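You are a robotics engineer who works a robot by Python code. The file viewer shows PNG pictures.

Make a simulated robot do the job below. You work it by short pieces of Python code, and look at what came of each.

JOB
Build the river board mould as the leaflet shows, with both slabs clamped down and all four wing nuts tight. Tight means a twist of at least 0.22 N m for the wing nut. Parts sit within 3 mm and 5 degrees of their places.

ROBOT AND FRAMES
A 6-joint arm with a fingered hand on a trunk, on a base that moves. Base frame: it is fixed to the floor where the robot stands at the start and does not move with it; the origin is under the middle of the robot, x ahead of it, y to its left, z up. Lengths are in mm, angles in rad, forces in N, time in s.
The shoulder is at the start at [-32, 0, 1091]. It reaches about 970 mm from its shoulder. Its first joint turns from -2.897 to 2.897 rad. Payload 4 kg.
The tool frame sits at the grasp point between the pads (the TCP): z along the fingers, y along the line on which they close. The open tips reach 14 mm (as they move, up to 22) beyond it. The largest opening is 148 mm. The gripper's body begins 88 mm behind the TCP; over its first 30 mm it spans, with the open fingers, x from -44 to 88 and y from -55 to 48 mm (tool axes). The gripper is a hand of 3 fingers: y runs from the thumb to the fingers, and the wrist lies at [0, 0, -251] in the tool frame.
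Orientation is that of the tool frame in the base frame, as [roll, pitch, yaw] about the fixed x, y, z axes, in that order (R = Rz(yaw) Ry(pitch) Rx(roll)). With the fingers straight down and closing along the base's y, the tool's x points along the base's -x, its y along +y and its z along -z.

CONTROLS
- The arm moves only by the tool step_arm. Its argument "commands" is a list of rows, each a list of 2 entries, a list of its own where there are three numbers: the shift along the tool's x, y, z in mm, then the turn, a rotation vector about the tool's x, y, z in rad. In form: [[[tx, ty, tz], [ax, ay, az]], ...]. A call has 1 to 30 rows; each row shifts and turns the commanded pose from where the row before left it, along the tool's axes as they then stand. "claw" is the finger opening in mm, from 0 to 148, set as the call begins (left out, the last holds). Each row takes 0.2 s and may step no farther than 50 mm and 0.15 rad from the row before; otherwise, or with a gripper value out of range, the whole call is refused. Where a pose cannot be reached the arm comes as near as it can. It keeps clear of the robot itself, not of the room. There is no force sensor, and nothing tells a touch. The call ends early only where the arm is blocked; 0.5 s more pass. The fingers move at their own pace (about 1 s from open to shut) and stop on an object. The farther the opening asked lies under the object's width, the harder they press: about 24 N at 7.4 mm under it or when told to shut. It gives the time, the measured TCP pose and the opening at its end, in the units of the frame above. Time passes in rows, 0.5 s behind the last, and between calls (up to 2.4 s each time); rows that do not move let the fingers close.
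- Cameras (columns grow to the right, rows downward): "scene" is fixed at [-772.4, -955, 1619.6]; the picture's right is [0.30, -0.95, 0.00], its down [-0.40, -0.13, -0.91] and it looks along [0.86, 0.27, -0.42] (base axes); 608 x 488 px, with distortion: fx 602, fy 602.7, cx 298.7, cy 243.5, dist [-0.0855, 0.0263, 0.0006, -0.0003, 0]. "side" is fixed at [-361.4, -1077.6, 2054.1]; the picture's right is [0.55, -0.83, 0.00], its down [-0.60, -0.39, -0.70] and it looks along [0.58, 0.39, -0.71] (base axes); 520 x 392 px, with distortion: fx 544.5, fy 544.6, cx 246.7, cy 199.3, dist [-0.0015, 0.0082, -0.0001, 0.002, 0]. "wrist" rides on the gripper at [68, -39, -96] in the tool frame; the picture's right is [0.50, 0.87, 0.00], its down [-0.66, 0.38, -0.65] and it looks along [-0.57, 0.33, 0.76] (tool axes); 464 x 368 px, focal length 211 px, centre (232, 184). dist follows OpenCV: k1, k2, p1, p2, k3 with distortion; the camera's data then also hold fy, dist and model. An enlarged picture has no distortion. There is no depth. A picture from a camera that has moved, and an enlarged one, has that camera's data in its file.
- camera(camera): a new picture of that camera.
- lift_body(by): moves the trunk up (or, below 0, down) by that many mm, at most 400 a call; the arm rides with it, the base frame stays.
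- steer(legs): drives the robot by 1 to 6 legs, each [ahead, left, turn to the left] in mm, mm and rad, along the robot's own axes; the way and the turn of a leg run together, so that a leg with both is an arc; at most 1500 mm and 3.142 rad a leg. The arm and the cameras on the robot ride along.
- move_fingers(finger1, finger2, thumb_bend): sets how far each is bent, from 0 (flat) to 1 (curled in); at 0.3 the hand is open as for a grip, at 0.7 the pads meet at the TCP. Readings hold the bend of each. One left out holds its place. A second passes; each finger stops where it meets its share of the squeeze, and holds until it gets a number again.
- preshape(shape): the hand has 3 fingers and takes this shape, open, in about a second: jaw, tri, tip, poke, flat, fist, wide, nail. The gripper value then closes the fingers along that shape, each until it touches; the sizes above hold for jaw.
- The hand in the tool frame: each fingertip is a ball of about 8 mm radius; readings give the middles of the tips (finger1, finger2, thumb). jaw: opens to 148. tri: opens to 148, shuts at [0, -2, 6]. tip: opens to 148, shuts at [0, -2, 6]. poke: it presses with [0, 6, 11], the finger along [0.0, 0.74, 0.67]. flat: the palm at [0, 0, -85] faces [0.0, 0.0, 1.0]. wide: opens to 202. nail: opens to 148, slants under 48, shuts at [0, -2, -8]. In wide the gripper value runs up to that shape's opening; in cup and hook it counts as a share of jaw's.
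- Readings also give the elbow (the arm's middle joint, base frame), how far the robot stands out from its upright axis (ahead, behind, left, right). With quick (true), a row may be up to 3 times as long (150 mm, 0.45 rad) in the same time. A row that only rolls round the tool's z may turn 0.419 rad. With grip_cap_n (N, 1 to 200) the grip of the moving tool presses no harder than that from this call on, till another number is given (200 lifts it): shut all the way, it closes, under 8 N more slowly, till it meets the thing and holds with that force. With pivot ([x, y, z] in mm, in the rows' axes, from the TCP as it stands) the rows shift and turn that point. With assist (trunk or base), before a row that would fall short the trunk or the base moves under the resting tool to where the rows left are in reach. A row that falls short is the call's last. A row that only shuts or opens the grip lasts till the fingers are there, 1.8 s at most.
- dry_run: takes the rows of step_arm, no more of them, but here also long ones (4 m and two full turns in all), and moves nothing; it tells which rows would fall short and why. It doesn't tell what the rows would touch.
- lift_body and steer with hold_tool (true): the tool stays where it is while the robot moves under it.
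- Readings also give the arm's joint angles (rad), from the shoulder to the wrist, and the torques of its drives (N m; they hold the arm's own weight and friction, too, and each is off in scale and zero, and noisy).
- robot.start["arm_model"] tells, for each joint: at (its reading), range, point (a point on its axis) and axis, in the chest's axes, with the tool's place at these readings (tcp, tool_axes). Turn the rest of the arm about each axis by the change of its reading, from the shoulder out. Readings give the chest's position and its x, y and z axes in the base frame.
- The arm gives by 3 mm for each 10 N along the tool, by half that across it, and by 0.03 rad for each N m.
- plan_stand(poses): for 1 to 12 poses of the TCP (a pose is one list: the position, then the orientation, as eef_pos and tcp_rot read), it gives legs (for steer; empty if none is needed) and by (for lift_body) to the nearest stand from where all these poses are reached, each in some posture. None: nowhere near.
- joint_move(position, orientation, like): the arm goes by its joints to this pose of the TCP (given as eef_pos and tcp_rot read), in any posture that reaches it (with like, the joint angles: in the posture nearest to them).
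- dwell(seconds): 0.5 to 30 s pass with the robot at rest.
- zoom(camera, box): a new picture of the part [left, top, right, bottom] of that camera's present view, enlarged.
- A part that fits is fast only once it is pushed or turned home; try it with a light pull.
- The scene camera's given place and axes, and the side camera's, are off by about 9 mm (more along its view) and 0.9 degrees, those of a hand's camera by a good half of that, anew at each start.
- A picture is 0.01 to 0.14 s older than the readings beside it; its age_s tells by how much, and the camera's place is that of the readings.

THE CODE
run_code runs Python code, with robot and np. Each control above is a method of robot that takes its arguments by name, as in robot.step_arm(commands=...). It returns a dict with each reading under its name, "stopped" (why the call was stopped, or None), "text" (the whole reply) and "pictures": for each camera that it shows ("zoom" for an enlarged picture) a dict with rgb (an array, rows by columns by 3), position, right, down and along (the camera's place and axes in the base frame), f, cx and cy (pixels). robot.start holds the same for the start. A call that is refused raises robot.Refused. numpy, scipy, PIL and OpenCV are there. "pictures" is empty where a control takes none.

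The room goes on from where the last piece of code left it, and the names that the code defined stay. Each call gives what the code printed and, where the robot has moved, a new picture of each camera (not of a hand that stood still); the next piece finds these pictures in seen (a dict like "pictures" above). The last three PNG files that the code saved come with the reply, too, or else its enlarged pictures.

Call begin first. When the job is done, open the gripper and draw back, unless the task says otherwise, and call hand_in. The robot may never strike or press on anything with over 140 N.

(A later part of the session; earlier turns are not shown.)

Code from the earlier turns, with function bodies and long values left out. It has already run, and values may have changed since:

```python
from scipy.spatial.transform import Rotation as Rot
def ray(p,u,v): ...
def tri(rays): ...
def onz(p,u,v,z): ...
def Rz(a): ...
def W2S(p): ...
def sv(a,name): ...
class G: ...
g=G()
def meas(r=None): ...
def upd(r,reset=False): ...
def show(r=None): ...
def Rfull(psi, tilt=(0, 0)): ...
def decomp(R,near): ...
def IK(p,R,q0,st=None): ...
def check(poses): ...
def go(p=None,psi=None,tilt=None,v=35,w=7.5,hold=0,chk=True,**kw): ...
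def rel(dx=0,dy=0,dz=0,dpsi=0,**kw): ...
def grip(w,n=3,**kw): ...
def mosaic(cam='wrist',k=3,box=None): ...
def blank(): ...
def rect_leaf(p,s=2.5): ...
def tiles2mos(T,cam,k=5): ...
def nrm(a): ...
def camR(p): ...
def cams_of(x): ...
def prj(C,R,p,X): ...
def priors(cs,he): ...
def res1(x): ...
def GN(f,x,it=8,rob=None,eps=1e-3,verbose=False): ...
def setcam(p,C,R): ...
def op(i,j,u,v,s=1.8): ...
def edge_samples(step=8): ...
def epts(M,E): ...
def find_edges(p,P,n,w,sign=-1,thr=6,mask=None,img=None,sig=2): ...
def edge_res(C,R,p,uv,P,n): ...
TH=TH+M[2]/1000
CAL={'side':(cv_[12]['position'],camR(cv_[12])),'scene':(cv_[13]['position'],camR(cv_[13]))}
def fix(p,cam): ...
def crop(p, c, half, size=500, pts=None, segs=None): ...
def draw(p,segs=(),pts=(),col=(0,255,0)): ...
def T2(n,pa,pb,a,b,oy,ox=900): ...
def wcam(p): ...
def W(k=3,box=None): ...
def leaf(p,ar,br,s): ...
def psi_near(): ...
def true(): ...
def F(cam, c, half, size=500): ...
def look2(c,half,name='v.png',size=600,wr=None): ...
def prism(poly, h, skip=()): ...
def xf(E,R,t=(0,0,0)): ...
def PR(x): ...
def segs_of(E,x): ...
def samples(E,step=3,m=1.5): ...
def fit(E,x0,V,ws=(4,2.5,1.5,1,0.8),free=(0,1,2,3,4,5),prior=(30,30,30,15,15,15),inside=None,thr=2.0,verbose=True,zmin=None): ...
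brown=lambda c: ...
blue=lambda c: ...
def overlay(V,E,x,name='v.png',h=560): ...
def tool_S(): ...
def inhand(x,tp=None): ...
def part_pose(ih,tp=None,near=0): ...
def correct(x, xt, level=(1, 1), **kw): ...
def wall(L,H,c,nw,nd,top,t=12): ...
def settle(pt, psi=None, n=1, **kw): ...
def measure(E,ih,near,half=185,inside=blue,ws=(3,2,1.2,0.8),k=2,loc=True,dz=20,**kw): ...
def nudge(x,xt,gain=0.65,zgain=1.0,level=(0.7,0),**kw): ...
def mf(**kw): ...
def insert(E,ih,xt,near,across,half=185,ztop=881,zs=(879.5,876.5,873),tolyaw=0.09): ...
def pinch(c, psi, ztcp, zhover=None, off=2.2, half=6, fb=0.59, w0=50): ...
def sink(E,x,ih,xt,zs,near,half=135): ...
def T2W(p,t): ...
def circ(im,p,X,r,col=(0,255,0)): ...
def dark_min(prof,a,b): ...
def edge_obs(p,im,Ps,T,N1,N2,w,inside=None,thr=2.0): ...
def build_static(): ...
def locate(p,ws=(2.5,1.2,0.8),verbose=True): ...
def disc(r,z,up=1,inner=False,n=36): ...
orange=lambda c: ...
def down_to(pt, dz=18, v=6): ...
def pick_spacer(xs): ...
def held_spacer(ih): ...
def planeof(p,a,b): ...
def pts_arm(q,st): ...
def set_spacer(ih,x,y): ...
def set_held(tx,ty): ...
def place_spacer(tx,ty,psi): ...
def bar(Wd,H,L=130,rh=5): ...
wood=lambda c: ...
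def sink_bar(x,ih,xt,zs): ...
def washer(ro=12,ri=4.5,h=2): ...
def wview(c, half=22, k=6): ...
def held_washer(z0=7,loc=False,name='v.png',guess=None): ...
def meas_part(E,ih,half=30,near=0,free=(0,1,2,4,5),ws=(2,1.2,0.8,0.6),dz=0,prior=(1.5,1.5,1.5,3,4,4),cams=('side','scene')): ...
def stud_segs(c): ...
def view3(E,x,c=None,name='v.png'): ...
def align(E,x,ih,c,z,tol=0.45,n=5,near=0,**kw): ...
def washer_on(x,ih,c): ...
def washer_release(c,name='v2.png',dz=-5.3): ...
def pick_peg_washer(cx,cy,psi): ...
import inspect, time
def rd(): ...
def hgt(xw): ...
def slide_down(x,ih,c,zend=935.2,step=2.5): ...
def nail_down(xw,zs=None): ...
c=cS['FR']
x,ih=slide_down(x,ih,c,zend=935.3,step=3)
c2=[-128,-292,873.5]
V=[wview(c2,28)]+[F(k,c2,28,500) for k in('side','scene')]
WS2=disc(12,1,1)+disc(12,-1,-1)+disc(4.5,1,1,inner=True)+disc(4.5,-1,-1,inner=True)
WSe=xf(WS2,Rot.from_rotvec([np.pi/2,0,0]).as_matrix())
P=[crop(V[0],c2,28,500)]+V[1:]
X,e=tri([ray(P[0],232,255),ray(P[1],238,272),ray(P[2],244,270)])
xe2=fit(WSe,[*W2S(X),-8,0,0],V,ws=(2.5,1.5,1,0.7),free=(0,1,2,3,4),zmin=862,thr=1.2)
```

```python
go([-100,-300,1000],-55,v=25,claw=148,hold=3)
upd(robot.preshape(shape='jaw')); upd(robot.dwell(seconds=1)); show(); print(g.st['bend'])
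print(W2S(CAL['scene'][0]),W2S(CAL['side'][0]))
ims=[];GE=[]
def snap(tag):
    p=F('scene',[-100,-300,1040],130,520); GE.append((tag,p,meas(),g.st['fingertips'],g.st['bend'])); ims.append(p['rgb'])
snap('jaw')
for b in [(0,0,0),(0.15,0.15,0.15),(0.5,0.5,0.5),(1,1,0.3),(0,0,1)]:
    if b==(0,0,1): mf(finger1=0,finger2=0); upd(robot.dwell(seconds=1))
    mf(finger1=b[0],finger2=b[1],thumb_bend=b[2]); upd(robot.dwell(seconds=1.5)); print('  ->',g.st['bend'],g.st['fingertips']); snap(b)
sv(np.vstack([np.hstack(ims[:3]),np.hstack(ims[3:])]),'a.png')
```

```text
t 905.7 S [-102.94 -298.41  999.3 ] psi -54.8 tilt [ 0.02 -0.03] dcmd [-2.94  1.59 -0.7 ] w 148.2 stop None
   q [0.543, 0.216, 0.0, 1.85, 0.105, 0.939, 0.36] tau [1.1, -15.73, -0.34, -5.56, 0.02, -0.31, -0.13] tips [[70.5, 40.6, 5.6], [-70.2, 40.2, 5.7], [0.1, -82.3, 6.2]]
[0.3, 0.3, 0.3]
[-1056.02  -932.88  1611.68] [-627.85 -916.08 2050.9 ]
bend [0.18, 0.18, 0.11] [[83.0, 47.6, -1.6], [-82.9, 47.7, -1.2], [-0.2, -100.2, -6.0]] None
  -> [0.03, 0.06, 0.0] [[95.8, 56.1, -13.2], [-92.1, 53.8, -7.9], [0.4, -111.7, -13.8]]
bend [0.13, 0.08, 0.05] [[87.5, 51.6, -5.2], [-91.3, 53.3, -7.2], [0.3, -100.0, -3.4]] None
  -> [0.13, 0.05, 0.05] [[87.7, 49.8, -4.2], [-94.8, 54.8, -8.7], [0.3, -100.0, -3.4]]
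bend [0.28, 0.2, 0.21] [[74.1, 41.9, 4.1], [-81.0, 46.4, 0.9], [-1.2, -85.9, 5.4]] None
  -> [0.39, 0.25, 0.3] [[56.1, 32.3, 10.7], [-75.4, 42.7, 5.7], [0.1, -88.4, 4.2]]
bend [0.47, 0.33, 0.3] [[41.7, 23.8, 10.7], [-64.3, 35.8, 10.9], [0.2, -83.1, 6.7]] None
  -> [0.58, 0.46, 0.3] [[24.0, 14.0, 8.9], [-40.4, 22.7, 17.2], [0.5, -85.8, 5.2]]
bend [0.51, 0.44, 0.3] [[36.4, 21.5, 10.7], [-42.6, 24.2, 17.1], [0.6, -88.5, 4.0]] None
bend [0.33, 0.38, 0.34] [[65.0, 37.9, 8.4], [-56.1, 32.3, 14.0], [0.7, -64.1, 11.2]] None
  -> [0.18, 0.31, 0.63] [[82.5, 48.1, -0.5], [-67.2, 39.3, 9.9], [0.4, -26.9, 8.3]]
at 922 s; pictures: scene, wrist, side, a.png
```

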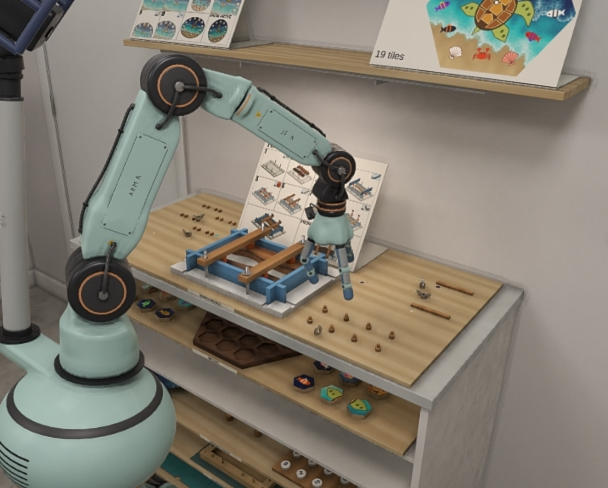

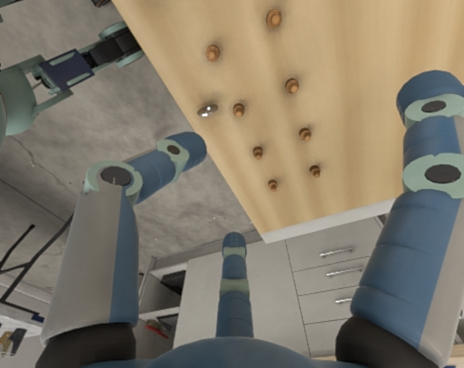

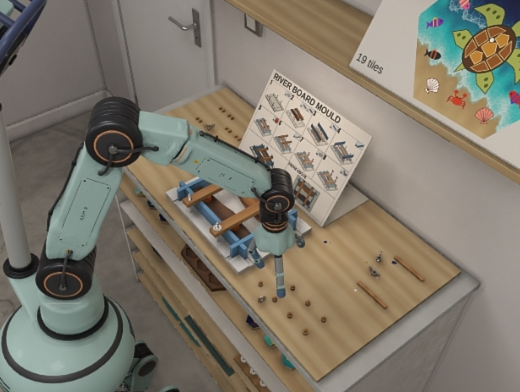

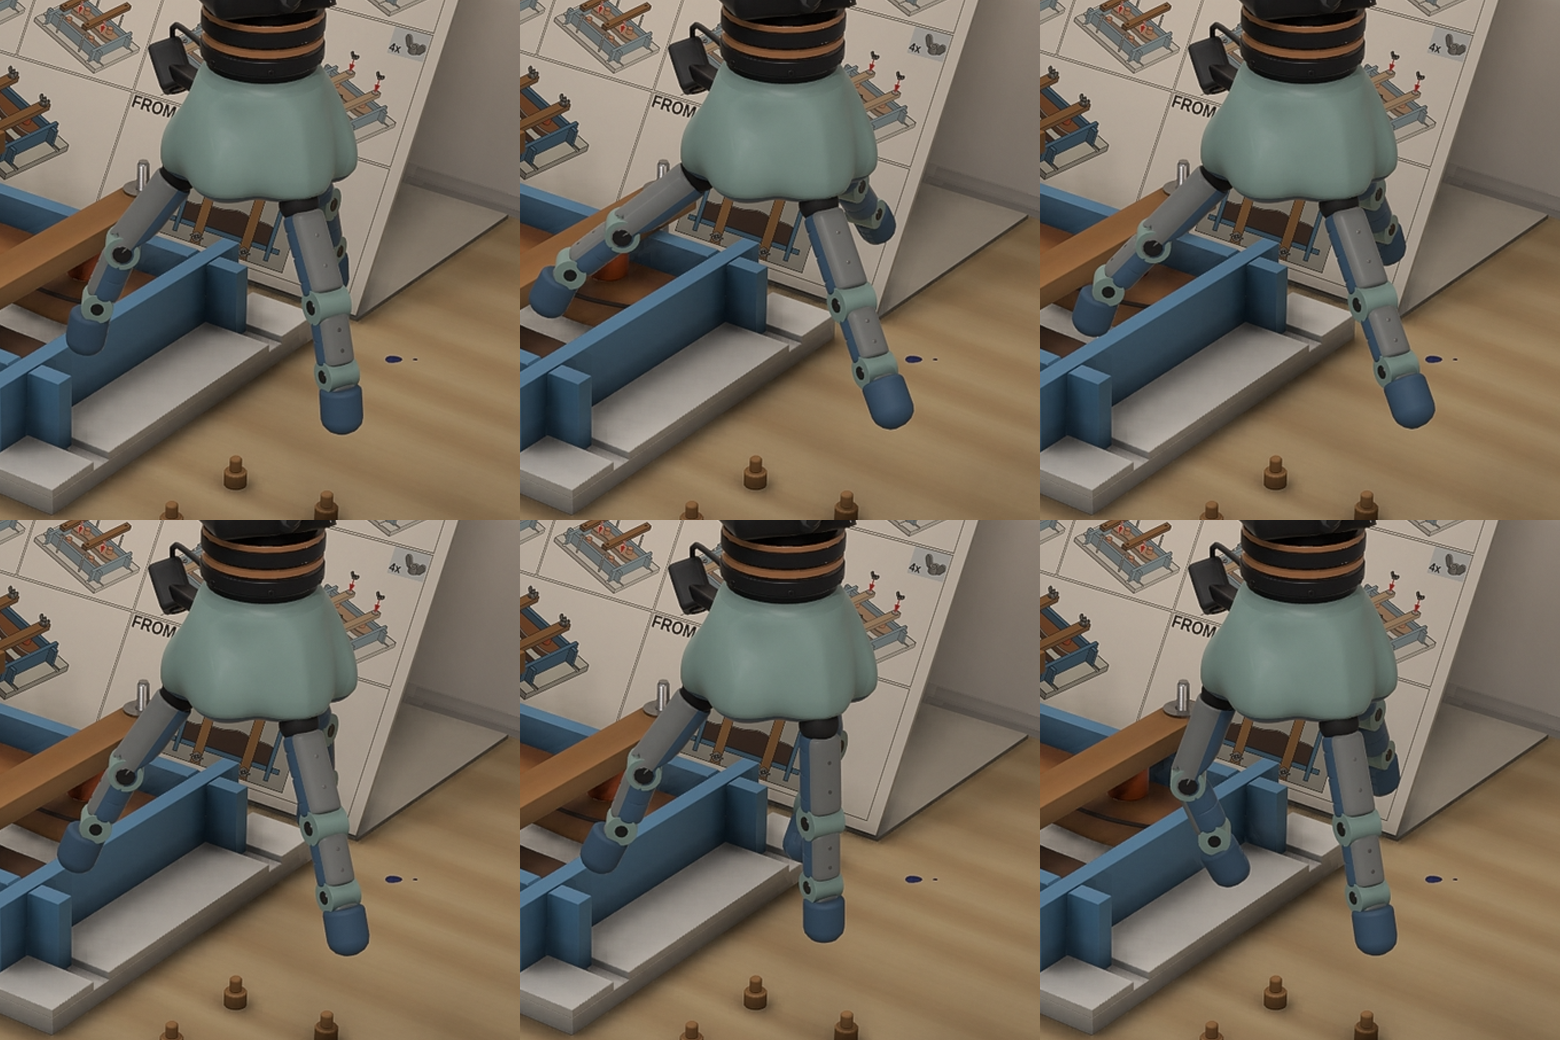

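```python
grip(148,4,grip_cap_n=20)
ims=[]
for b in [(0.45,1,0),(0.45,0,1),(0,0,0.45)]:
    grip(148,6)
    mf(finger1=b[0],finger2=b[1],thumb_bend=b[2]); upd(robot.dwell(seconds=3)); print('  ->',g.st['bend'],g.st['fingertips']); snap(b)
for sh in ['poke','fist','flat']:
    upd(robot.preshape(shape=sh)); upd(robot.dwell(seconds=1.5)); print(sh,g.st['bend'],g.st['fingertips']); snap(sh)
sv(np.vstack([np.hstack(ims[:3]),np.hstack(ims[3:])]),'a.png')
```

```text
bend [0.39, 0.53, 0.0] [[56.3, 32.1, 7.8], [-32.3, 18.0, 12.0], [0.0, -111.3, -14.5]] None
  -> [0.45, 0.97, 0.0] [[47.1, 26.9, 5.5], [19.8, -11.3, -40.3], [0.0, -111.3, -14.5]]
bend [0.39, 0.0, 0.67] [[57.2, 33.4, 7.3], [-96.8, 56.6, -13.5], [0.5, -14.2, 5.0]] None
  -> [0.45, 0.0, 1.0] [[46.3, 27.3, 5.9], [-97.6, 57.3, -14.1], [-0.5, 27.7, -37.2]]
bend [0.05, 0.0, 0.18] [[94.8, 55.0, -11.3], [-97.6, 56.8, -13.9], [-0.2, -77.7, 5.9]] None
  -> [0.03, 0.0, 0.17] [[96.5, 56.2, -12.8], [-97.6, 56.8, -13.9], [0.3, -79.3, 4.5]]
poke [0.78, 0.78, 0.9] [[16.2, 10.2, -32.2], [-16.6, 10.6, -33.1], [0.4, -0.5, 5.5]]
fist [0.88, 0.99, 1.0] [[-17.6, -9.5, -20.7], [14.9, -21.2, -40.7], [-0.3, 36.9, -39.7]]
flat [0.61, 0.61, 0.78] [[12.5, 12.9, 15.5], [-15.1, 7.7, 15.1], [0.4, 33.9, -11.0]]
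at 948 s; pictures: scene, wrist, side, a.png
```

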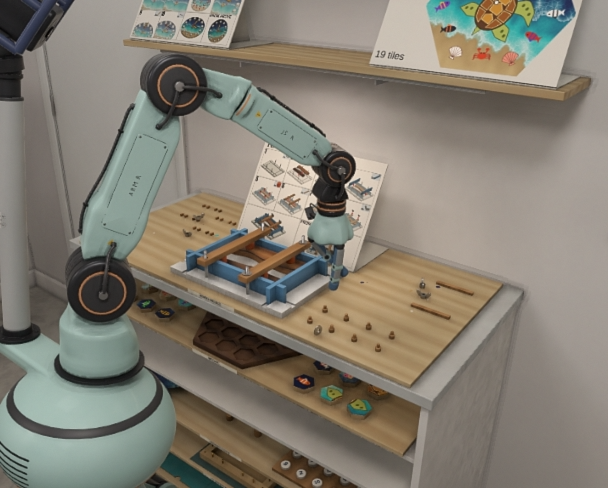

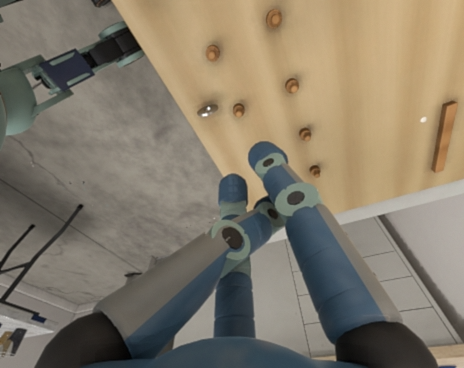

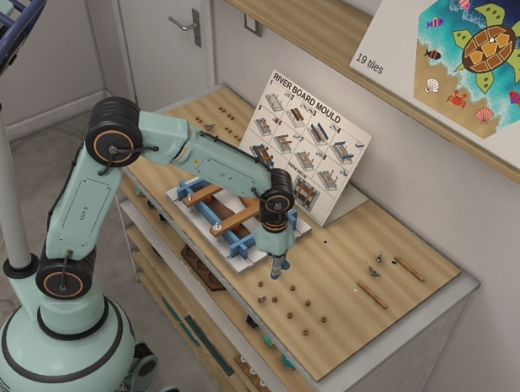

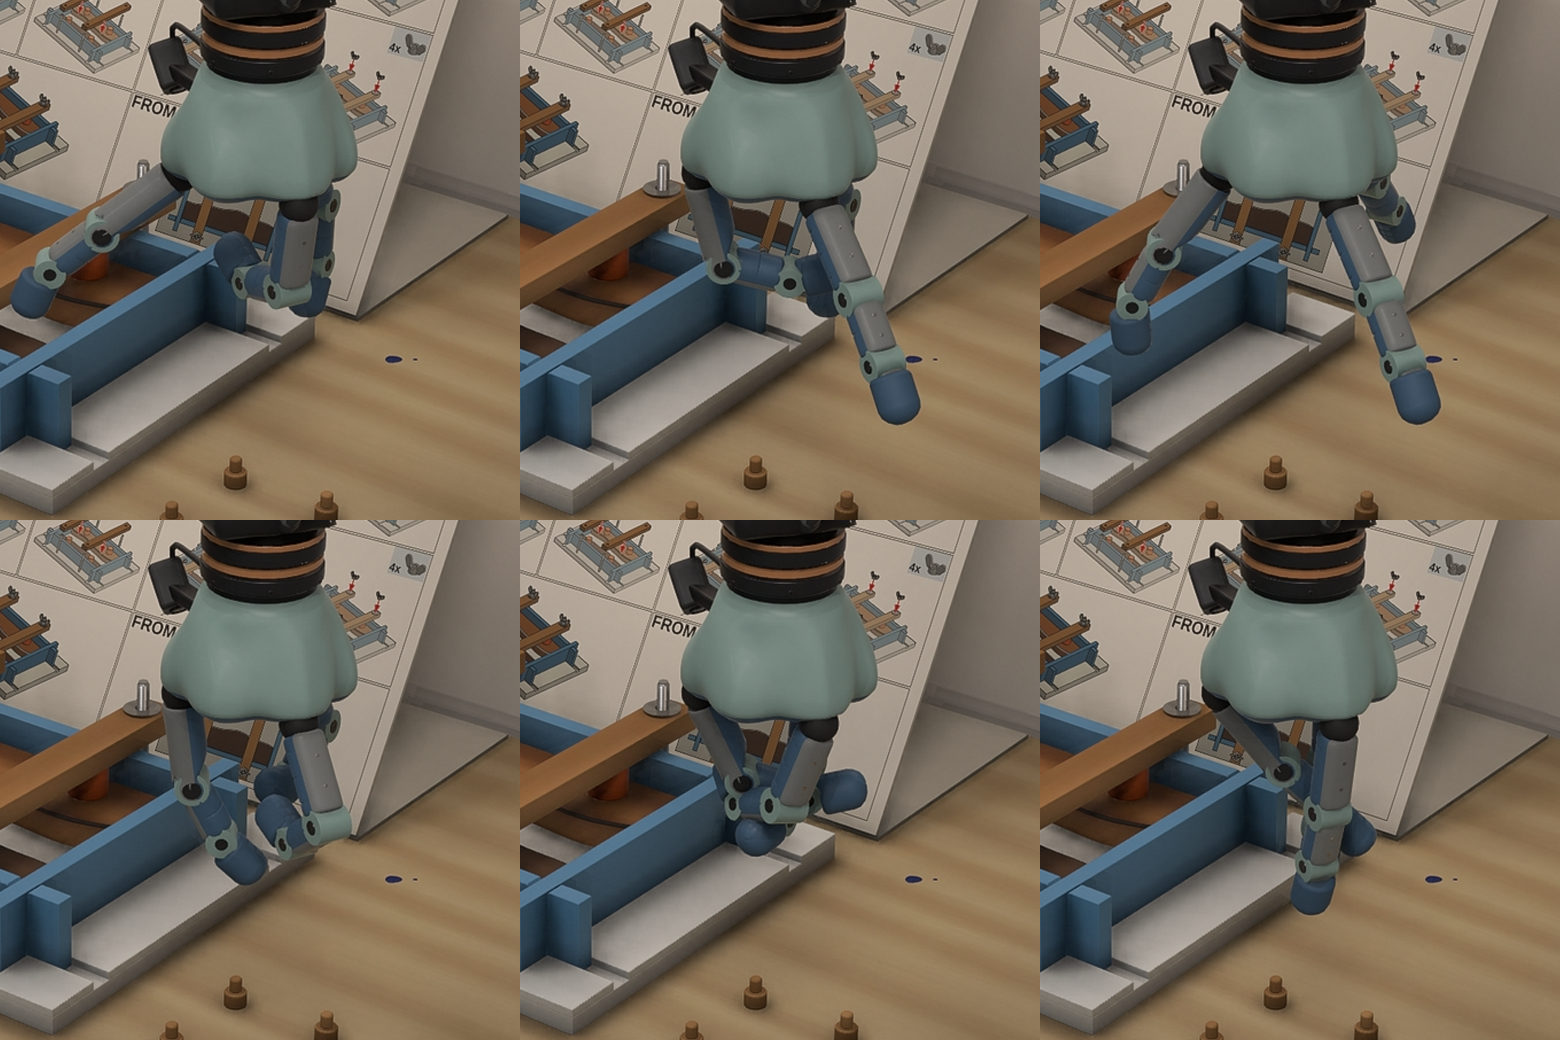

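```python
upd(robot.preshape(shape='jaw')); upd(robot.dwell(seconds=1.5)); show()
grip(60,6); show()
go([-20,-60,1010],-70); go([72,105,1010],-120); go([72,105,985],hold=2); show()
c1=[117,102,890]
wl=locate(W(2)); va=setcam(wview(c1,45,4),wl['position'],camR(wl)); sv(wl['rgb'],'a.png')
go([None,None,1000]); go([125,62,1000],-30); go([None,None,987],hold=2)
wl2=locate(W(2)); vb=setcam(wview(c1,45,4),wl2['position'],camR(wl2)); sv(wl2['rgb'],'b.png')
sv(np.hstack([crop(va,c1,45,600)['rgb'],crop(vb,c1,45,600)['rgb']]),'c.png')
```

```text
t 950.6 S [-102.94 -298.41  999.3 ] psi -54.8 tilt [ 0.02 -0.03] dcmd [-2.94  1.59 -0.7 ] w 147.5 stop None
   q [0.543, 0.216, 0.0, 1.85, 0.105, 0.939, 0.36] tau [1.08, -15.72, -0.39, -5.41, 0.02, -0.31, -0.14] tips [[70.5, 40.9, 5.5], [-69.8, 41.1, 4.8], [-0.5, -82.2, 6.1]]
t 953.6 S [-102.94 -298.41  999.3 ] psi -54.8 tilt [ 0.02 -0.03] dcmd [-2.94  1.59 -0.7 ] w 60.9 stop None
   q [0.543, 0.216, 0.0, 1.85, 0.105, 0.939, 0.36] tau [1.04, -15.86, -0.31, -5.51, 0.01, -0.31, -0.14] tips [[32.7, 18.8, 6.8], [-32.6, 19.0, 5.7], [0.7, -37.5, 5.7]]
t 958.5 S [ 70.09 104.59 984.1 ] psi -119.8 tilt [-0.02 -0.16] dcmd [-1.91 -0.41 -0.9 ] w 61.0 stop None
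   q [-0.312, 0.571, 0.0, 1.267, -0.058, 1.152, 2.424] tau [-0.74, -22.93, -0.32, -5.84, 0.04, -0.43, -0.15] tips [[32.7, 18.8, 6.8], [-32.6, 19.0, 5.7], [0.7, -37.5, 5.7]]
locate n 50 271 med 0.35 d [-0.38  0.41  0.16] tcp [ 70.78 105.34 984.28]
locate n 18 207 med 0.25 d [-0.5  -0.06 -0.45] tcp [124.22  63.51 986.14]
at 963 s; pictures: scene, wrist, side, a.png, b.png, c.png
```

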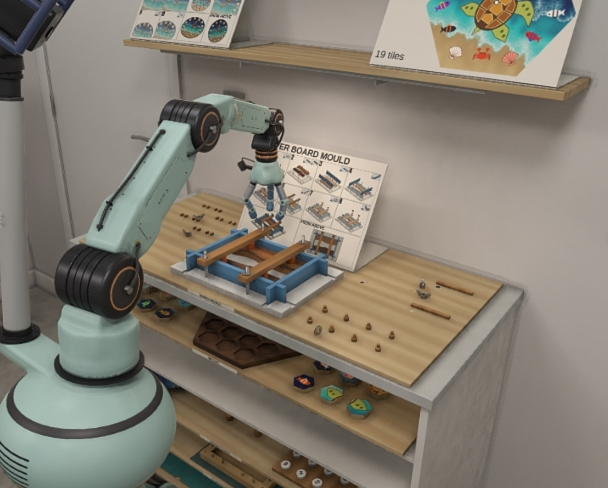

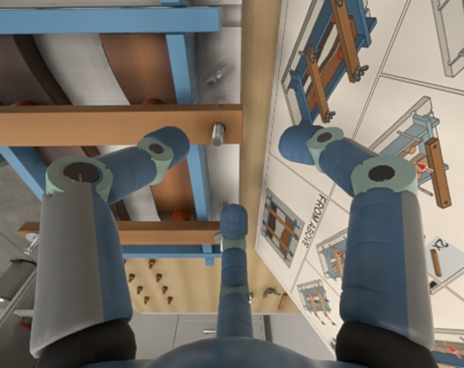

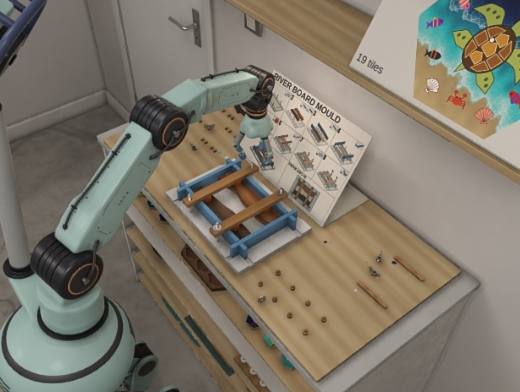

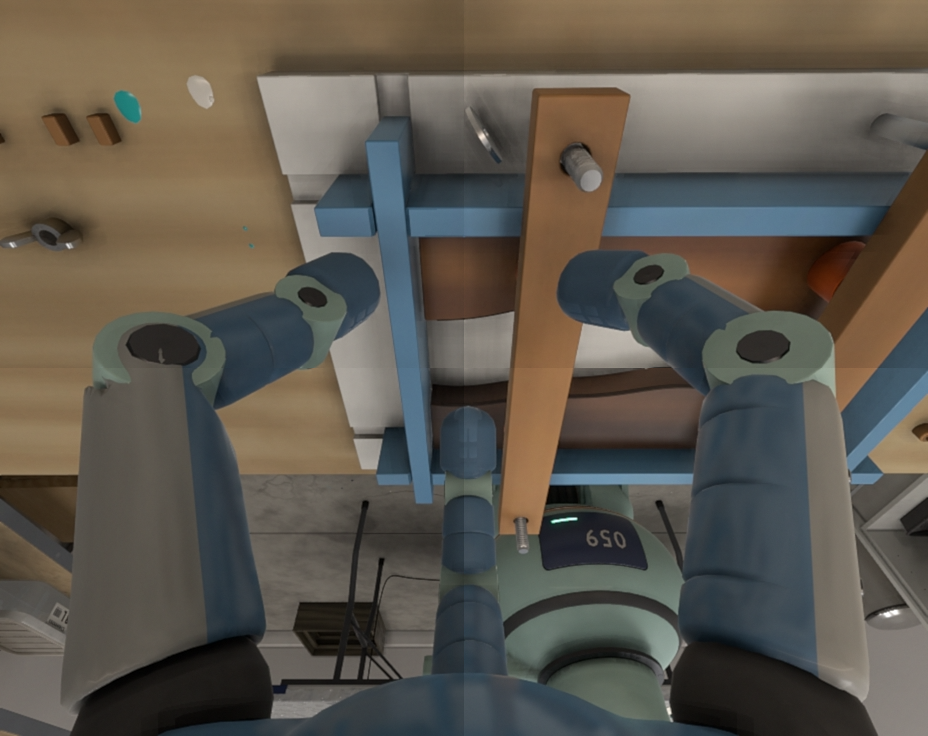

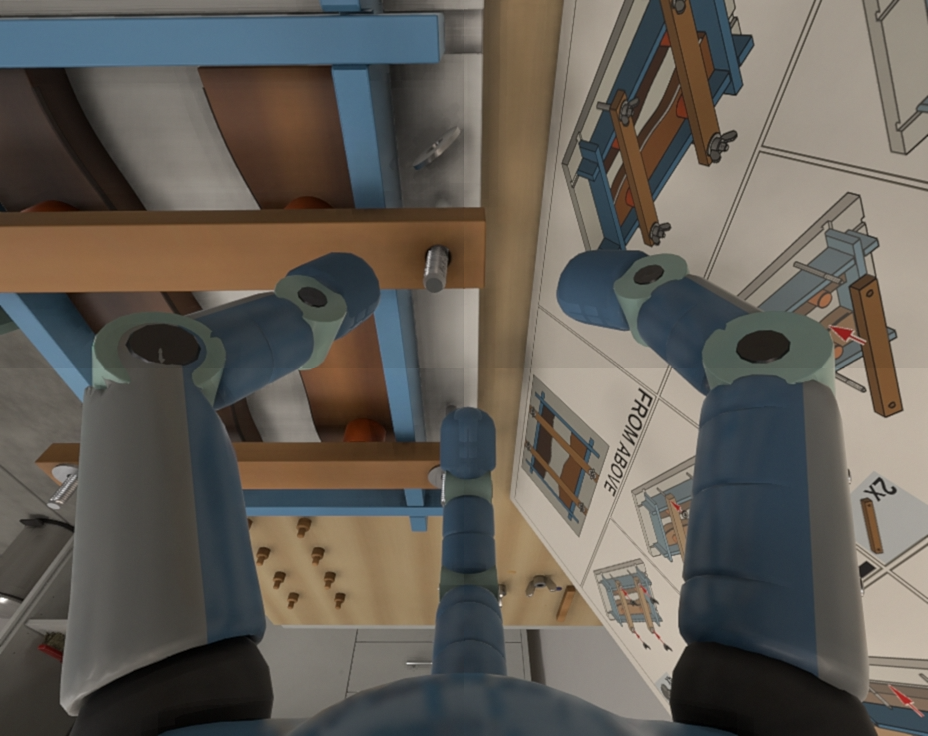

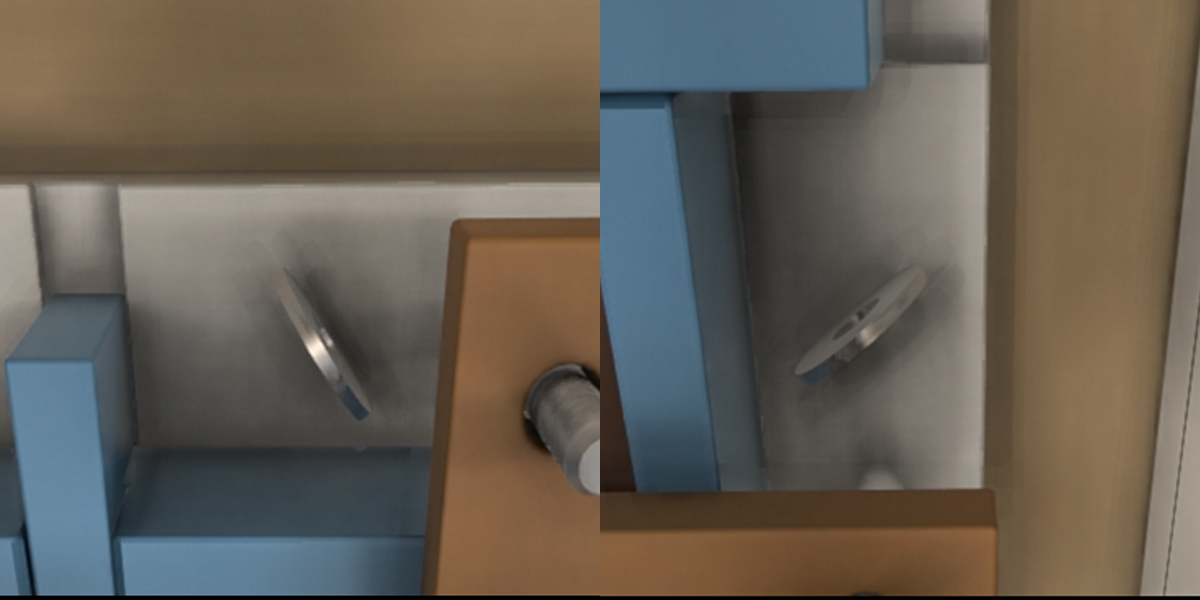

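```python
P=[crop(va,c1,45,600),crop(vb,c1,45,600)]
X,e=tri([ray(P[0],321,345),ray(P[1],261,326)]); print(W2S(X),e)
xe1=fit(WSe,[*W2S(X),39,0,0],[va,vb],ws=(2,1.2,0.8,0.6),free=(0,1,2,3,4),zmin=879,thr=1.2)
sv(np.hstack([draw(p,segs_of(WSe,xe1)) for p in P]),'a.png')
for n,p,u,v,z in [('short top corner',P[0],8,360,918.5),('short top corner2',P[0],94,360,918.5),('short top',P[1],268,90,918.5),('long',P[0],300,537,918.5),('base edge',P[1],387,200,878.5),('bar corner',P[0],468,237,933.8),('groove',P[0],120,200,878.5)]:
    print(n,W2S(onz(p,u,v,z)))
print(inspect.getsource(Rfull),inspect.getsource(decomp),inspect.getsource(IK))
```

```text
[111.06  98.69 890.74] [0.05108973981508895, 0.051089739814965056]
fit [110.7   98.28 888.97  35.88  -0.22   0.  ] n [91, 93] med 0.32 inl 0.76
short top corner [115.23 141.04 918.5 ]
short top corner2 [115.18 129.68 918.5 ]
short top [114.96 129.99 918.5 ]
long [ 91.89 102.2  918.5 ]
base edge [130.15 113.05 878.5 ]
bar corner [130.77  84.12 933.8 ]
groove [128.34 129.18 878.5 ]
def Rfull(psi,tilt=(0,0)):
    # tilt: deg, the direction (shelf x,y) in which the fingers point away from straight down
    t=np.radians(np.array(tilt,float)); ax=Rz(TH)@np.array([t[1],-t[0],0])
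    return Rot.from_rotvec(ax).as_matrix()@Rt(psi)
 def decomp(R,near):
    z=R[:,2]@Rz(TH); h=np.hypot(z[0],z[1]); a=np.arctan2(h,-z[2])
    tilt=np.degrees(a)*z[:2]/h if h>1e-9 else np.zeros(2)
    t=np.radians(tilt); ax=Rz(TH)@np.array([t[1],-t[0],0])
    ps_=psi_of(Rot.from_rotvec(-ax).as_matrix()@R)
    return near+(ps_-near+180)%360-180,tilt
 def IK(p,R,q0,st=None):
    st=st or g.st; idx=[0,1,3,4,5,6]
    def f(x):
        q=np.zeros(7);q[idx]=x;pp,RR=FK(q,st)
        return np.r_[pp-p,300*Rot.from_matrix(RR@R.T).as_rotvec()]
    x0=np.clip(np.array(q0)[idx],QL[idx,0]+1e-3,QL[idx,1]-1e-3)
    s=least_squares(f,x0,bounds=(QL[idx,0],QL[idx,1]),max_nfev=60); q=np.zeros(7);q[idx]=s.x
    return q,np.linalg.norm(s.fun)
at 963 s; pictures: a.png
```

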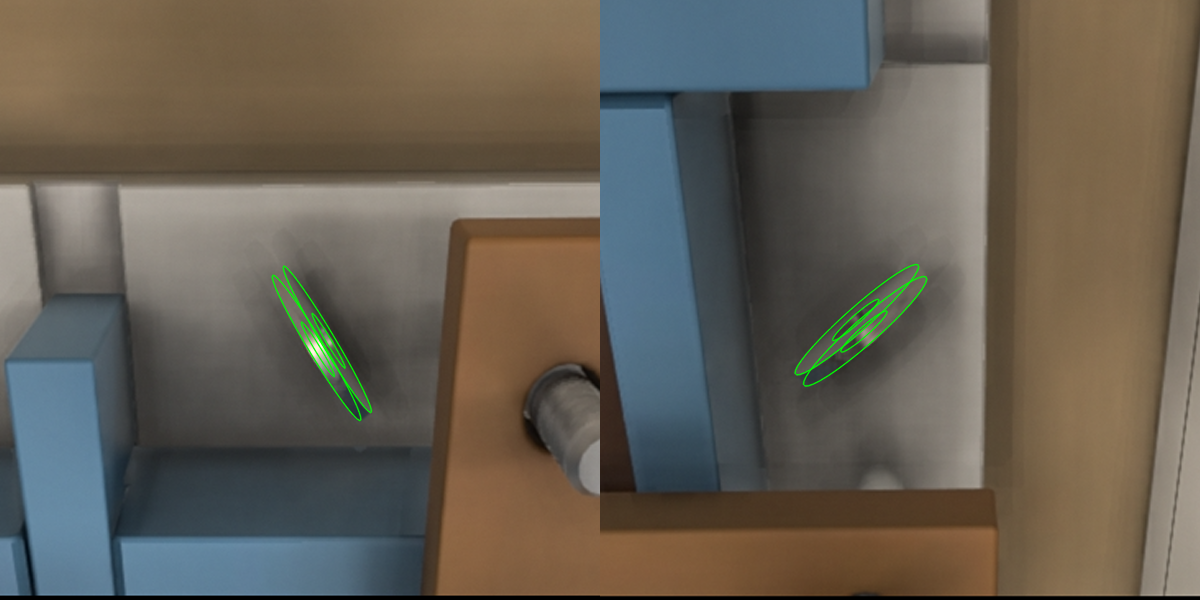

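```python
go([None,None,1010]); go([-100,-300,1010],33); go([None,None,1000],claw=100,hold=4)
ims=[]
def snap(tag):
    p=F('scene',[-100,-300,1035],85,520); GE.append((tag,p,meas(),g.st['fingertips'],g.st['bend'])); ims.append(p['rgb']); print(tag,g.st['shape'],g.st['width'],g.st['bend'],g.st['fingertips'])
r=upd(robot.preshape(shape='flat')); print(r['text']); upd(robot.dwell(seconds=2)); snap('flat')
for w_ in (148,20,0):
    try:
        grip(w_,6,grip_cap_n=10); upd(robot.dwell(seconds=1)); snap(w_)
    except Exception as e: print(e)
sv(np.hstack(ims),'a.png')
```

```text
time_s: 968.5
eef_pos: [350.7, -673.5, 999.7]
tcp_rot: [3.141, 0.004, 1.808]
width: 142.2
shape: flat
bend: [0.59, 0.59, 0.75]
fingertips: [[15.7, 13.8, 14.7], [-17.5, 10.4, 15.0], [-0.5, 29.4, -8.2]]
joint angles: [0.541, 0.216, 0.0, 1.848, 0.101, 0.937, -1.171]
joint torques: [1.01, -16.06, -0.26, -5.55, 0.06, -0.37, -0.14]
elbow: [168.7, -431.4, 1422.6]
trunk travel left (down, up): [-239.0, 78.0]
robot x, y, heading: [70.3, -331.0, -0.341]
stands out: [434.0, 297.0, 362.0, 283.0]
chest position: [13.6, -312.6, 1091.1]
chest axes: [[0.9303, -0.3295, -0.1612], [0.3339, 0.9426, 0.0], [0.152, -0.0538, 0.9869]]
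flat flat 142.2 [0.61, 0.61, 0.77] [[13.3, 12.0, 14.9], [-14.6, 7.6, 14.9], [0.1, 33.7, -11.0]]
148 flat 142.2 [0.61, 0.61, 0.77] [[13.3, 12.0, 14.9], [-14.6, 7.6, 14.9], [0.1, 33.7, -11.0]]
20 flat 142.2 [0.61, 0.61, 0.77] [[13.3, 12.0, 14.9], [-14.6, 7.6, 14.9], [0.1, 33.7, -11.0]]
0 flat 142.2 [0.61, 0.61, 0.77] [[13.3, 12.0, 14.9], [-14.6, 7.6, 14.9], [0.1, 33.7, -11.0]]
at 987 s; pictures: scene, wrist, side
```

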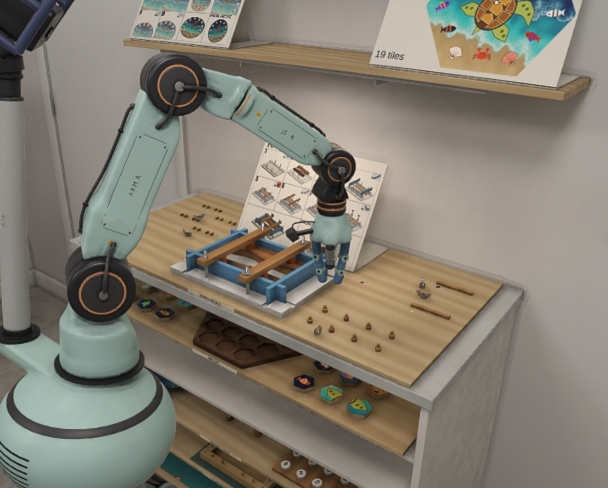

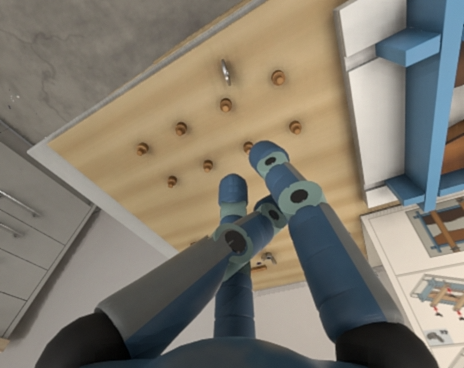

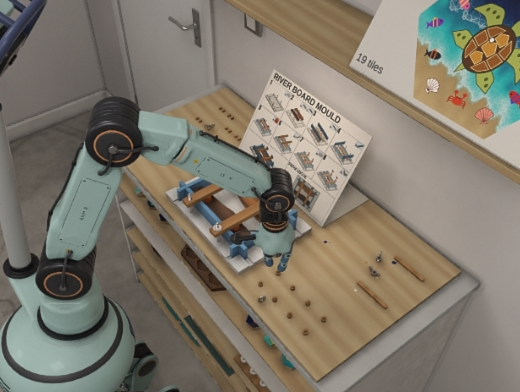

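```python
ims=ims[:1]
mf(thumb_bend=1.0); upd(robot.dwell(seconds=2)); snap('thumb1')
mf(finger1=0.66,finger2=0.66); upd(robot.dwell(seconds=1.5)); snap('f.66')
mf(finger1=0.72,finger2=0.72); upd(robot.dwell(seconds=1.5)); snap('f.72')
mf(finger1=0.6,finger2=0.6); upd(robot.dwell(seconds=1.5)); snap('f.6')
mf(finger1=0.8,finger2=0.8); upd(robot.dwell(seconds=1.5)); snap('f.8')
sv(np.vstack([np.hstack(ims[:3]),np.hstack(ims[3:])]),'a.png')
```

```text
bend [0.61, 0.61, 0.84] [[13.3, 12.0, 14.9], [-14.6, 7.6, 14.9], [0.3, 28.1, -8.7]] None
thumb1 fingers 36.0 [0.61, 0.61, 0.99] [[13.3, 12.0, 14.9], [-14.6, 7.6, 14.9], [0.2, 27.4, -32.0]]
bend [0.56, 0.56, 1.0] [[24.1, 13.3, 14.3], [-24.2, 13.5, 15.8], [0.3, 28.8, -39.4]] None
f.66 fingers 41.1 [0.6, 0.59, 1.0] [[20.5, 11.6, 11.6], [-20.9, 11.4, 12.5], [-0.1, 29.5, -37.8]]
bend [0.71, 0.71, 1.0] [[7.5, 3.4, 3.8], [-6.5, 2.7, 5.4], [-0.3, 28.0, -38.6]] None
f.72 fingers 38.5 [0.71, 0.71, 1.0] [[7.5, 3.4, 3.8], [-6.5, 2.7, 5.4], [-0.7, 26.5, -42.7]]
bend [0.64, 0.65, 1.0] [[16.7, 10.8, 4.2], [-16.0, 8.9, 4.8], [0.7, 26.6, -41.1]] None
f.6 fingers 37.3 [0.6, 0.6, 1.0] [[22.6, 13.2, 6.1], [-23.2, 13.3, 5.6], [0.7, 28.7, -37.2]]
bend [0.73, 0.73, 1.0] [[6.9, 3.0, -0.7], [-6.4, 2.4, -0.6], [0.3, 28.0, -39.6]] None
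f.8 fingers 33.5 [0.73, 0.73, 1.0] [[6.7, 1.3, -2.2], [-6.2, 0.9, -1.4], [0.1, 27.6, -42.6]]
at 1002 s; pictures: scene, wrist, side, a.png
```

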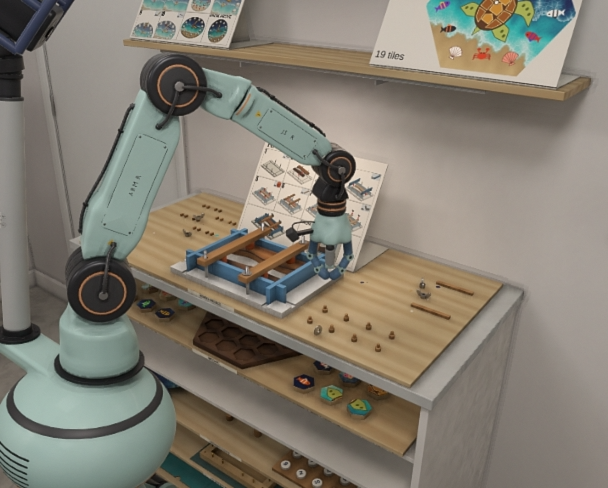

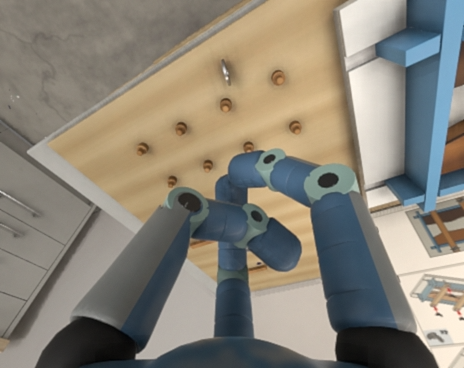

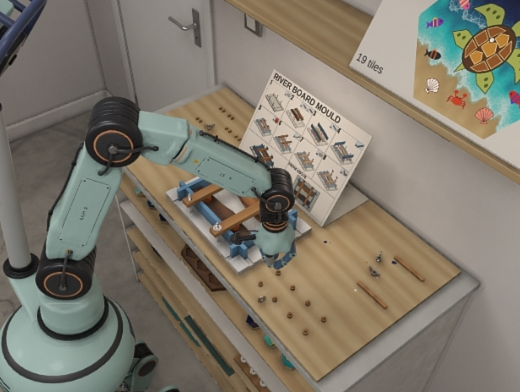

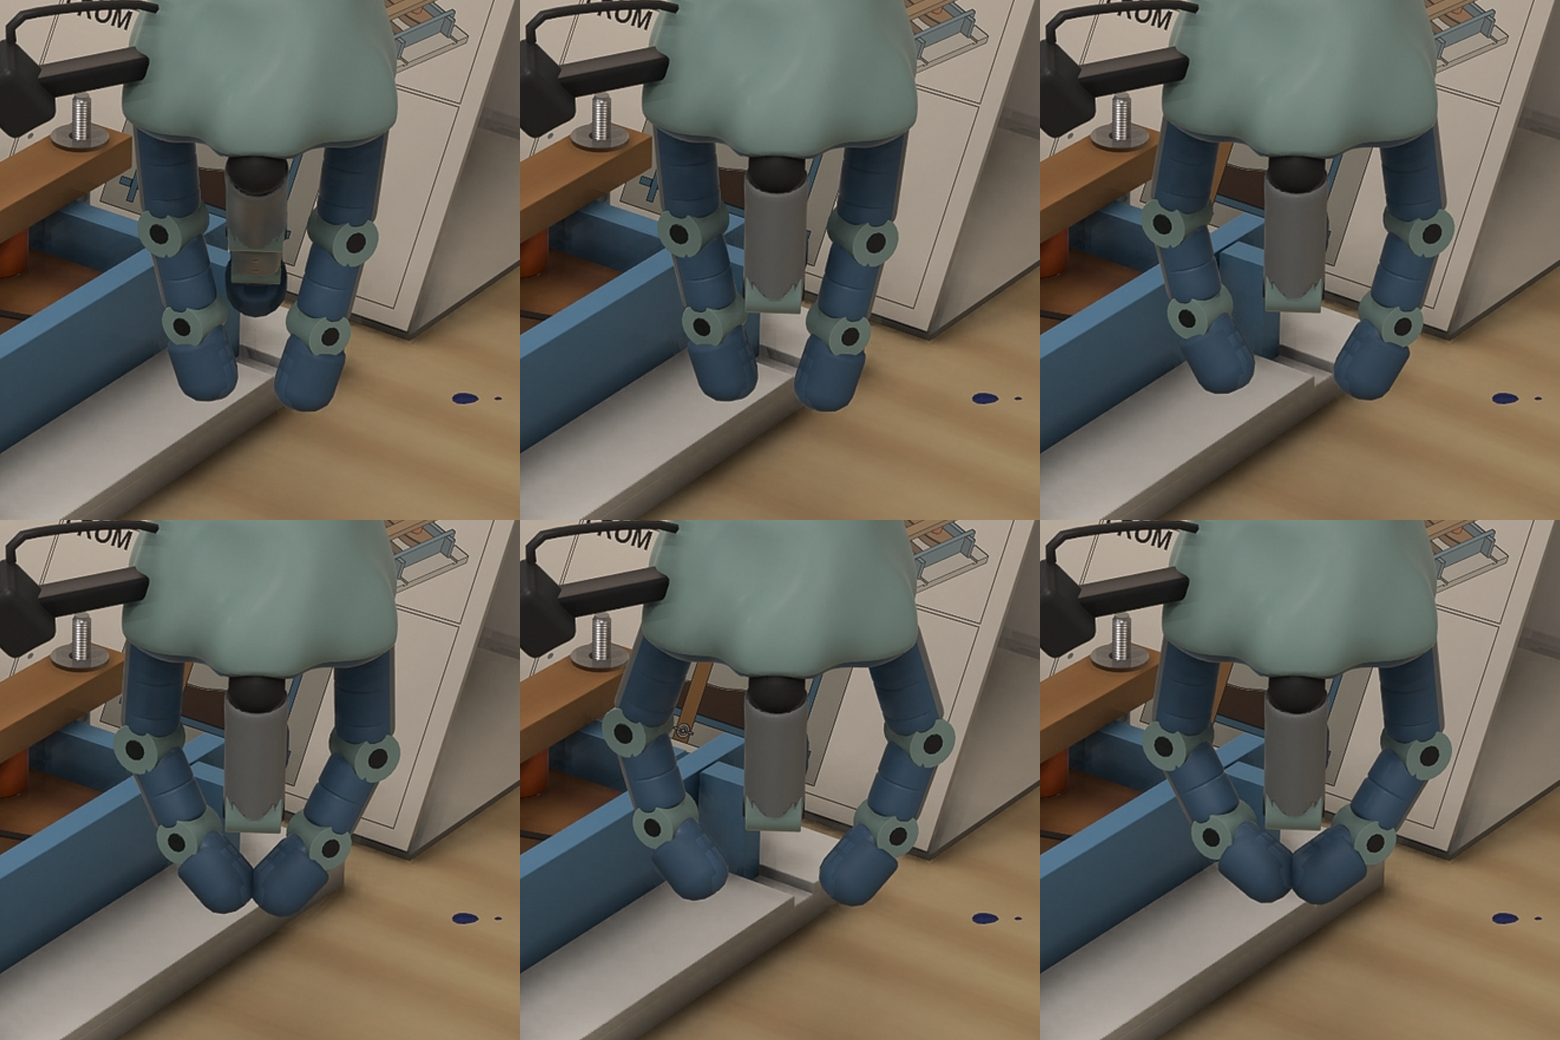

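```python
DIRS={'f1':np.array([0.866,0.5,0]),'f2':np.array([-0.866,0.5,0]),'th':np.array([0,-1.,0])}
def two_link(a,b,l1,l2):
    a,b=np.array(a,float),np.array(b,float); d=np.linalg.norm(b-a); d2=min(d,l1+l2-1e-6); u=(b-a)/d; k=(l1*l1-l2*l2+d2*d2)/(2*d2); h=np.sqrt(max(0,l1*l1-k*k)); n=np.array([u[1],-u[0]]); n=n if n[0]>0 else -n
    return a+k*u+h*n
def chain(tip,ang):   # (r,z) of tip, angle of the last link from the tool's z (inward +)
    tip=np.array(tip,float); a=np.radians(ang); dip=tip-21.6*np.array([-np.sin(a),np.cos(a)]); b=np.array([36,-85.])
    return [b,two_link(b,dip,47,34.5),dip,tip]
def digit_pts(k,J):
    e=DIRS[k]; n=np.cross([0,0,1.],e); J3=[j[0]*e+[0,0,j[1]] for j in J]; P=[]
    for a,b in zip(J3[:-1],J3[1:]):
        for s in np.linspace(0,1,9):
            for o in(-2,2): P.append(np.r_[a+(b-a)*s+o*n,8.3])
    for j in J3[1:3]:
        for o in(-9,9):
            for t in np.arange(0,360,45): P.append(np.r_[j+o*n+6.5*(np.cos(np.radians(t))*e+[0,0,np.sin(np.radians(t))]),2])
    return np.array(P)
BODY=np.array([[r*np.cos(t),r*np.sin(t),z,8] for z,r in[(-88,42),(-105,40),(-130,30),(-160,28),(-200,42),(-250,50),(-290,50)] for t in np.radians(np.arange(0,360,20))]+[[r*0.866,-r*0.5,z,17] for r,z in[(80,-100),(88,-108),(80,-118)]])
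CURL=[np.array(a,float) for a in[(36,-85),(24,-40),(-8,-28),(-28,-39)]]
WIDE=[np.array(a,float) for a in[(36,-85),(74,-55),(101,-33),(111.5,-14)]]
def sd_box(P,lo,hi):
    q=np.maximum(np.array(lo)-P,P-np.array(hi)); return np.linalg.norm(np.maximum(q,0),axis=1)+np.minimum(q.max(1),0)
BOX={'board':([-160,-600,800],[380,600,861.5]),'plate':([-130,-190,861],[130,190,878.5]),'longB':([80,-165,878],[92,165,918.5]),'longF':([-92,-165,878],[-80,165,918.5]),
 'shortL':([-115,130,878],[115.2,142,918.5]),'shortR':([-115,-142,878],[115.2,-130,918.5]),'barL':([-130,56,919.8],[130.8,84.2,933.8]),'barR':([-131,-85,919.8],[130,-56,933.8]),
 'studBL':([108,66,878],[116,74,954.6]),'studBR':([108,-74,878],[116,-66,954.6]),'slab':([-80,-130,878],[80,130,900])}
def clear(H,p,R,skip=(),det=False):
    P=H[:,:3]@R.T+p; d={k:(sd_box(P,*b)-H[:,3]).min() for k,b in BOX.items() if k not in skip}
    lf=(158+0.577*(P[:,2]-861)-P[:,0])*0.866; lf=np.where(abs(P[:,1])>205,np.hypot(np.maximum(lf,0),abs(P[:,1])-205),lf); lf=np.where(P[:,2]>1130,np.hypot(np.maximum(lf,0),P[:,2]-1130),lf); d['leaf']=(lf-H[:,3]).min()
    return {k:round(v,1) for k,v in d.items() if v<15} if det else min(d.values())
RS=lambda psi,tilt:Rz(TH).T@Rfull(psi,tilt)
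from scipy.optimize import differential_evolution as DE
def pinch_search(cw,plane,pair,skip=(),ropen=14,mis=20):
    third=[k for k in DIRS if k not in pair][0]; out=[]
    for tc,nm in((CURL,'curl'),(WIDE,'wide')):
        H=np.vstack([digit_pts(k,chain((r,5.5),45)) for k in pair for r in(9,ropen)]+[digit_pts(third,tc),BODY])
        bis=(DIRS[pair[0]]+DIRS[pair[1]]); nrm=DIRS[pair[0]]-DIRS[pair[1]]; nrm/=np.linalg.norm(nrm); pc=bis*4.5+[0,0,5.5]
        t=np.array([np.cos(np.radians(plane)),np.sin(np.radians(plane)),0]); n=np.array([-t[1],t[0],0])
        def f(v):
            R=RS(v[0],v[1:3]); pt=np.array(cw)+v[3]*t+[0,0,v[4]]; a=np.degrees(np.arccos(min(1,abs((R@nrm)@n))))
            return -clear(H,pt-R@pc,R,skip)+max(0,a-mis)+3*max(0,np.hypot(v[3],v[4])-9)
        r=DE(f,[(-180,180),(-30,30),(-30,30),(-9,9),(0,9)],seed=1,maxiter=40,popsize=12,tol=1e-3,polish=False); v=r.x; R=RS(v[0],v[1:3]); pt=np.array(cw)+v[3]*t+[0,0,v[4]]
        print(cw,nm,'clear %.1f'%-r.fun,v.round(0),clear(H,pt-R@pc,R,skip,True))
t0=time.time()
for cw in([110.8,98.4,889.5],[119,104.3,889.5],[126,109.4,889.5]): pinch_search(cw,36,('f1','f2'))
print(time.time()-t0)
```

```text
[110.8, 98.4, 889.5] curl clear -1.4 [ 17. -29.  -7.   9.   1.] {'plate': np.float64(1.3), 'longB': np.float64(13.8), 'shortL': np.float64(-1.4), 'barL': np.float64(7.1), 'studBL': np.float64(9.8), 'leaf': np.float64(-1.4)}
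[110.8, 98.4, 889.5] wide clear 2.6 [ 35. -11.  17.  -2.   7.] {'plate': np.float64(4.7), 'longB': np.float64(2.7), 'shortL': np.float64(2.7), 'barL': np.float64(2.6), 'studBL': np.float64(2.7), 'slab': np.float64(3.3)}
[119, 104.3, 889.5] curl clear 2.5 [ 17. -25.  -5.   9.   2.] {'plate': np.float64(2.7), 'shortL': np.float64(2.5), 'barL': np.float64(11.4), 'leaf': np.float64(5.0)}
[119, 104.3, 889.5] wide clear 2.4 [ 17. -27.  -5.   9.   2.] {'plate': np.float64(2.6), 'shortL': np.float64(2.4), 'barL': np.float64(12.4), 'leaf': np.float64(3.0)}
[126, 109.4, 889.5] curl clear 6.6 [16. -3.  1.  8.  4.] {'plate': np.float64(6.6), 'shortL': np.float64(6.6), 'barL': np.float64(10.0)}
[126, 109.4, 889.5] wide clear 6.3 [ 16. -18.  -3.   8.   4.] {'plate': np.float64(6.3), 'shortL': np.float64(6.3), 'barL': np.float64(6.9), 'leaf': np.float64(6.4)}
25.61039662361145
at 1002 s; pictures: none, as the robot has not moved
```

```python
BOX['slab']=([-80,-130,878],[80,130,899])
def pinch_search2(cw,plane,pair,tc,ropen=12.5,mis=20,seed=1,psi0=None):
    third=[k for k in DIRS if k not in pair][0]
    H=np.vstack([digit_pts(k,chain((r,5.5),45)) for k in pair for r in(9,ropen)]+[digit_pts(third,tc),BODY])
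    bis=(DIRS[pair[0]]+DIRS[pair[1]]); nrm=DIRS[pair[0]]-DIRS[pair[1]]; nrm/=np.linalg.norm(nrm); pc=bis*4.5+[0,0,5.5]
    t=np.array([np.cos(np.radians(plane)),np.sin(np.radians(plane)),0]); n=np.array([-t[1],t[0],0])
    def parts(v):
        R=RS(v[0],v[1:3]); pt=np.array(cw)+v[3]*t+[0,0,v[4]]; a=np.degrees(np.arccos(min(1,abs((R@nrm)@n)))); return R,pt-R@pc,a
    def f(v):
        R,p,a=parts(v); return -clear(H,p,R)+max(0,a-mis)+3*max(0,np.hypot(v[3],v[4])-8)
    r=DE(f,[(psi0-40,psi0+40),(-35,35),(-35,35),(-9,9),(0,9)],seed=seed,maxiter=60,popsize=12,tol=1e-3,polish=False); v=r.x; R,p,a=parts(v)
    print(pair,'mis %.0f'%a,'clear %.1f'%-r.fun,v.round(1),'tcp',p.round(1),{k:float(x) for k,x in clear(H,p,R,(),True).items()})
    return H,R,p,v
cw=[110.8,98.4,889.5]
for mis in(12,20,28):
    s=pinch_search2(cw,36,('f1','f2'),WIDE,mis=mis,psi0=36)
s=pinch_search2(cw,36,('f1','f2'),CURL,mis=28,psi0=36)
s=pinch_search2(cw,36,('f1','f2'),WIDE,mis=28,psi0=216)
```

```text
('f1', 'f2') mis 12 clear 0.2 [40.  -4.7 10.7  0.3  5.9] tcp [108.   94.7 900.5] {'plate': 6.3, 'longB': 0.3, 'shortL': 0.2, 'barL': 0.2, 'studBL': 5.8, 'slab': 0.3}
('f1', 'f2') mis 20 clear 3.5 [ 35.1 -10.6  17.   -0.7   5.9] tcp [107.5  93.8 900.5] {'plate': 4.6, 'longB': 3.5, 'shortL': 3.5, 'barL': 3.5, 'studBL': 3.5, 'slab': 3.5}
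('f1', 'f2') mis 27 clear 5.3 [ 34.5 -14.4  22.2   1.2   7.9] tcp [109.4  94.5 902.3] {'plate': 5.3, 'longB': 5.4, 'shortL': 5.3, 'barL': 6.6, 'studBL': 5.3, 'slab': 5.3}
('f1', 'f2') mis 28 clear 1.2 [ 10.8 -29.    2.4   7.9   1.4] tcp [115.9 101.9 897.9] {'plate': 1.2, 'longB': 14.0, 'shortL': 1.2, 'barL': 2.4, 'studBL': 7.4, 'leaf': 1.3}
('f1', 'f2') mis 22 clear -7.9 [232.1  -7.4  13.8   7.6   2.5] tcp [120.5 105.1 897.7] {'plate': 2.2, 'longB': -7.9, 'shortL': 11.7, 'barL': -2.5, 'studBL': 4.8, 'slab': 8.6, 'leaf': -7.8}
at 1002 s; pictures: none, as the robot has not moved
```

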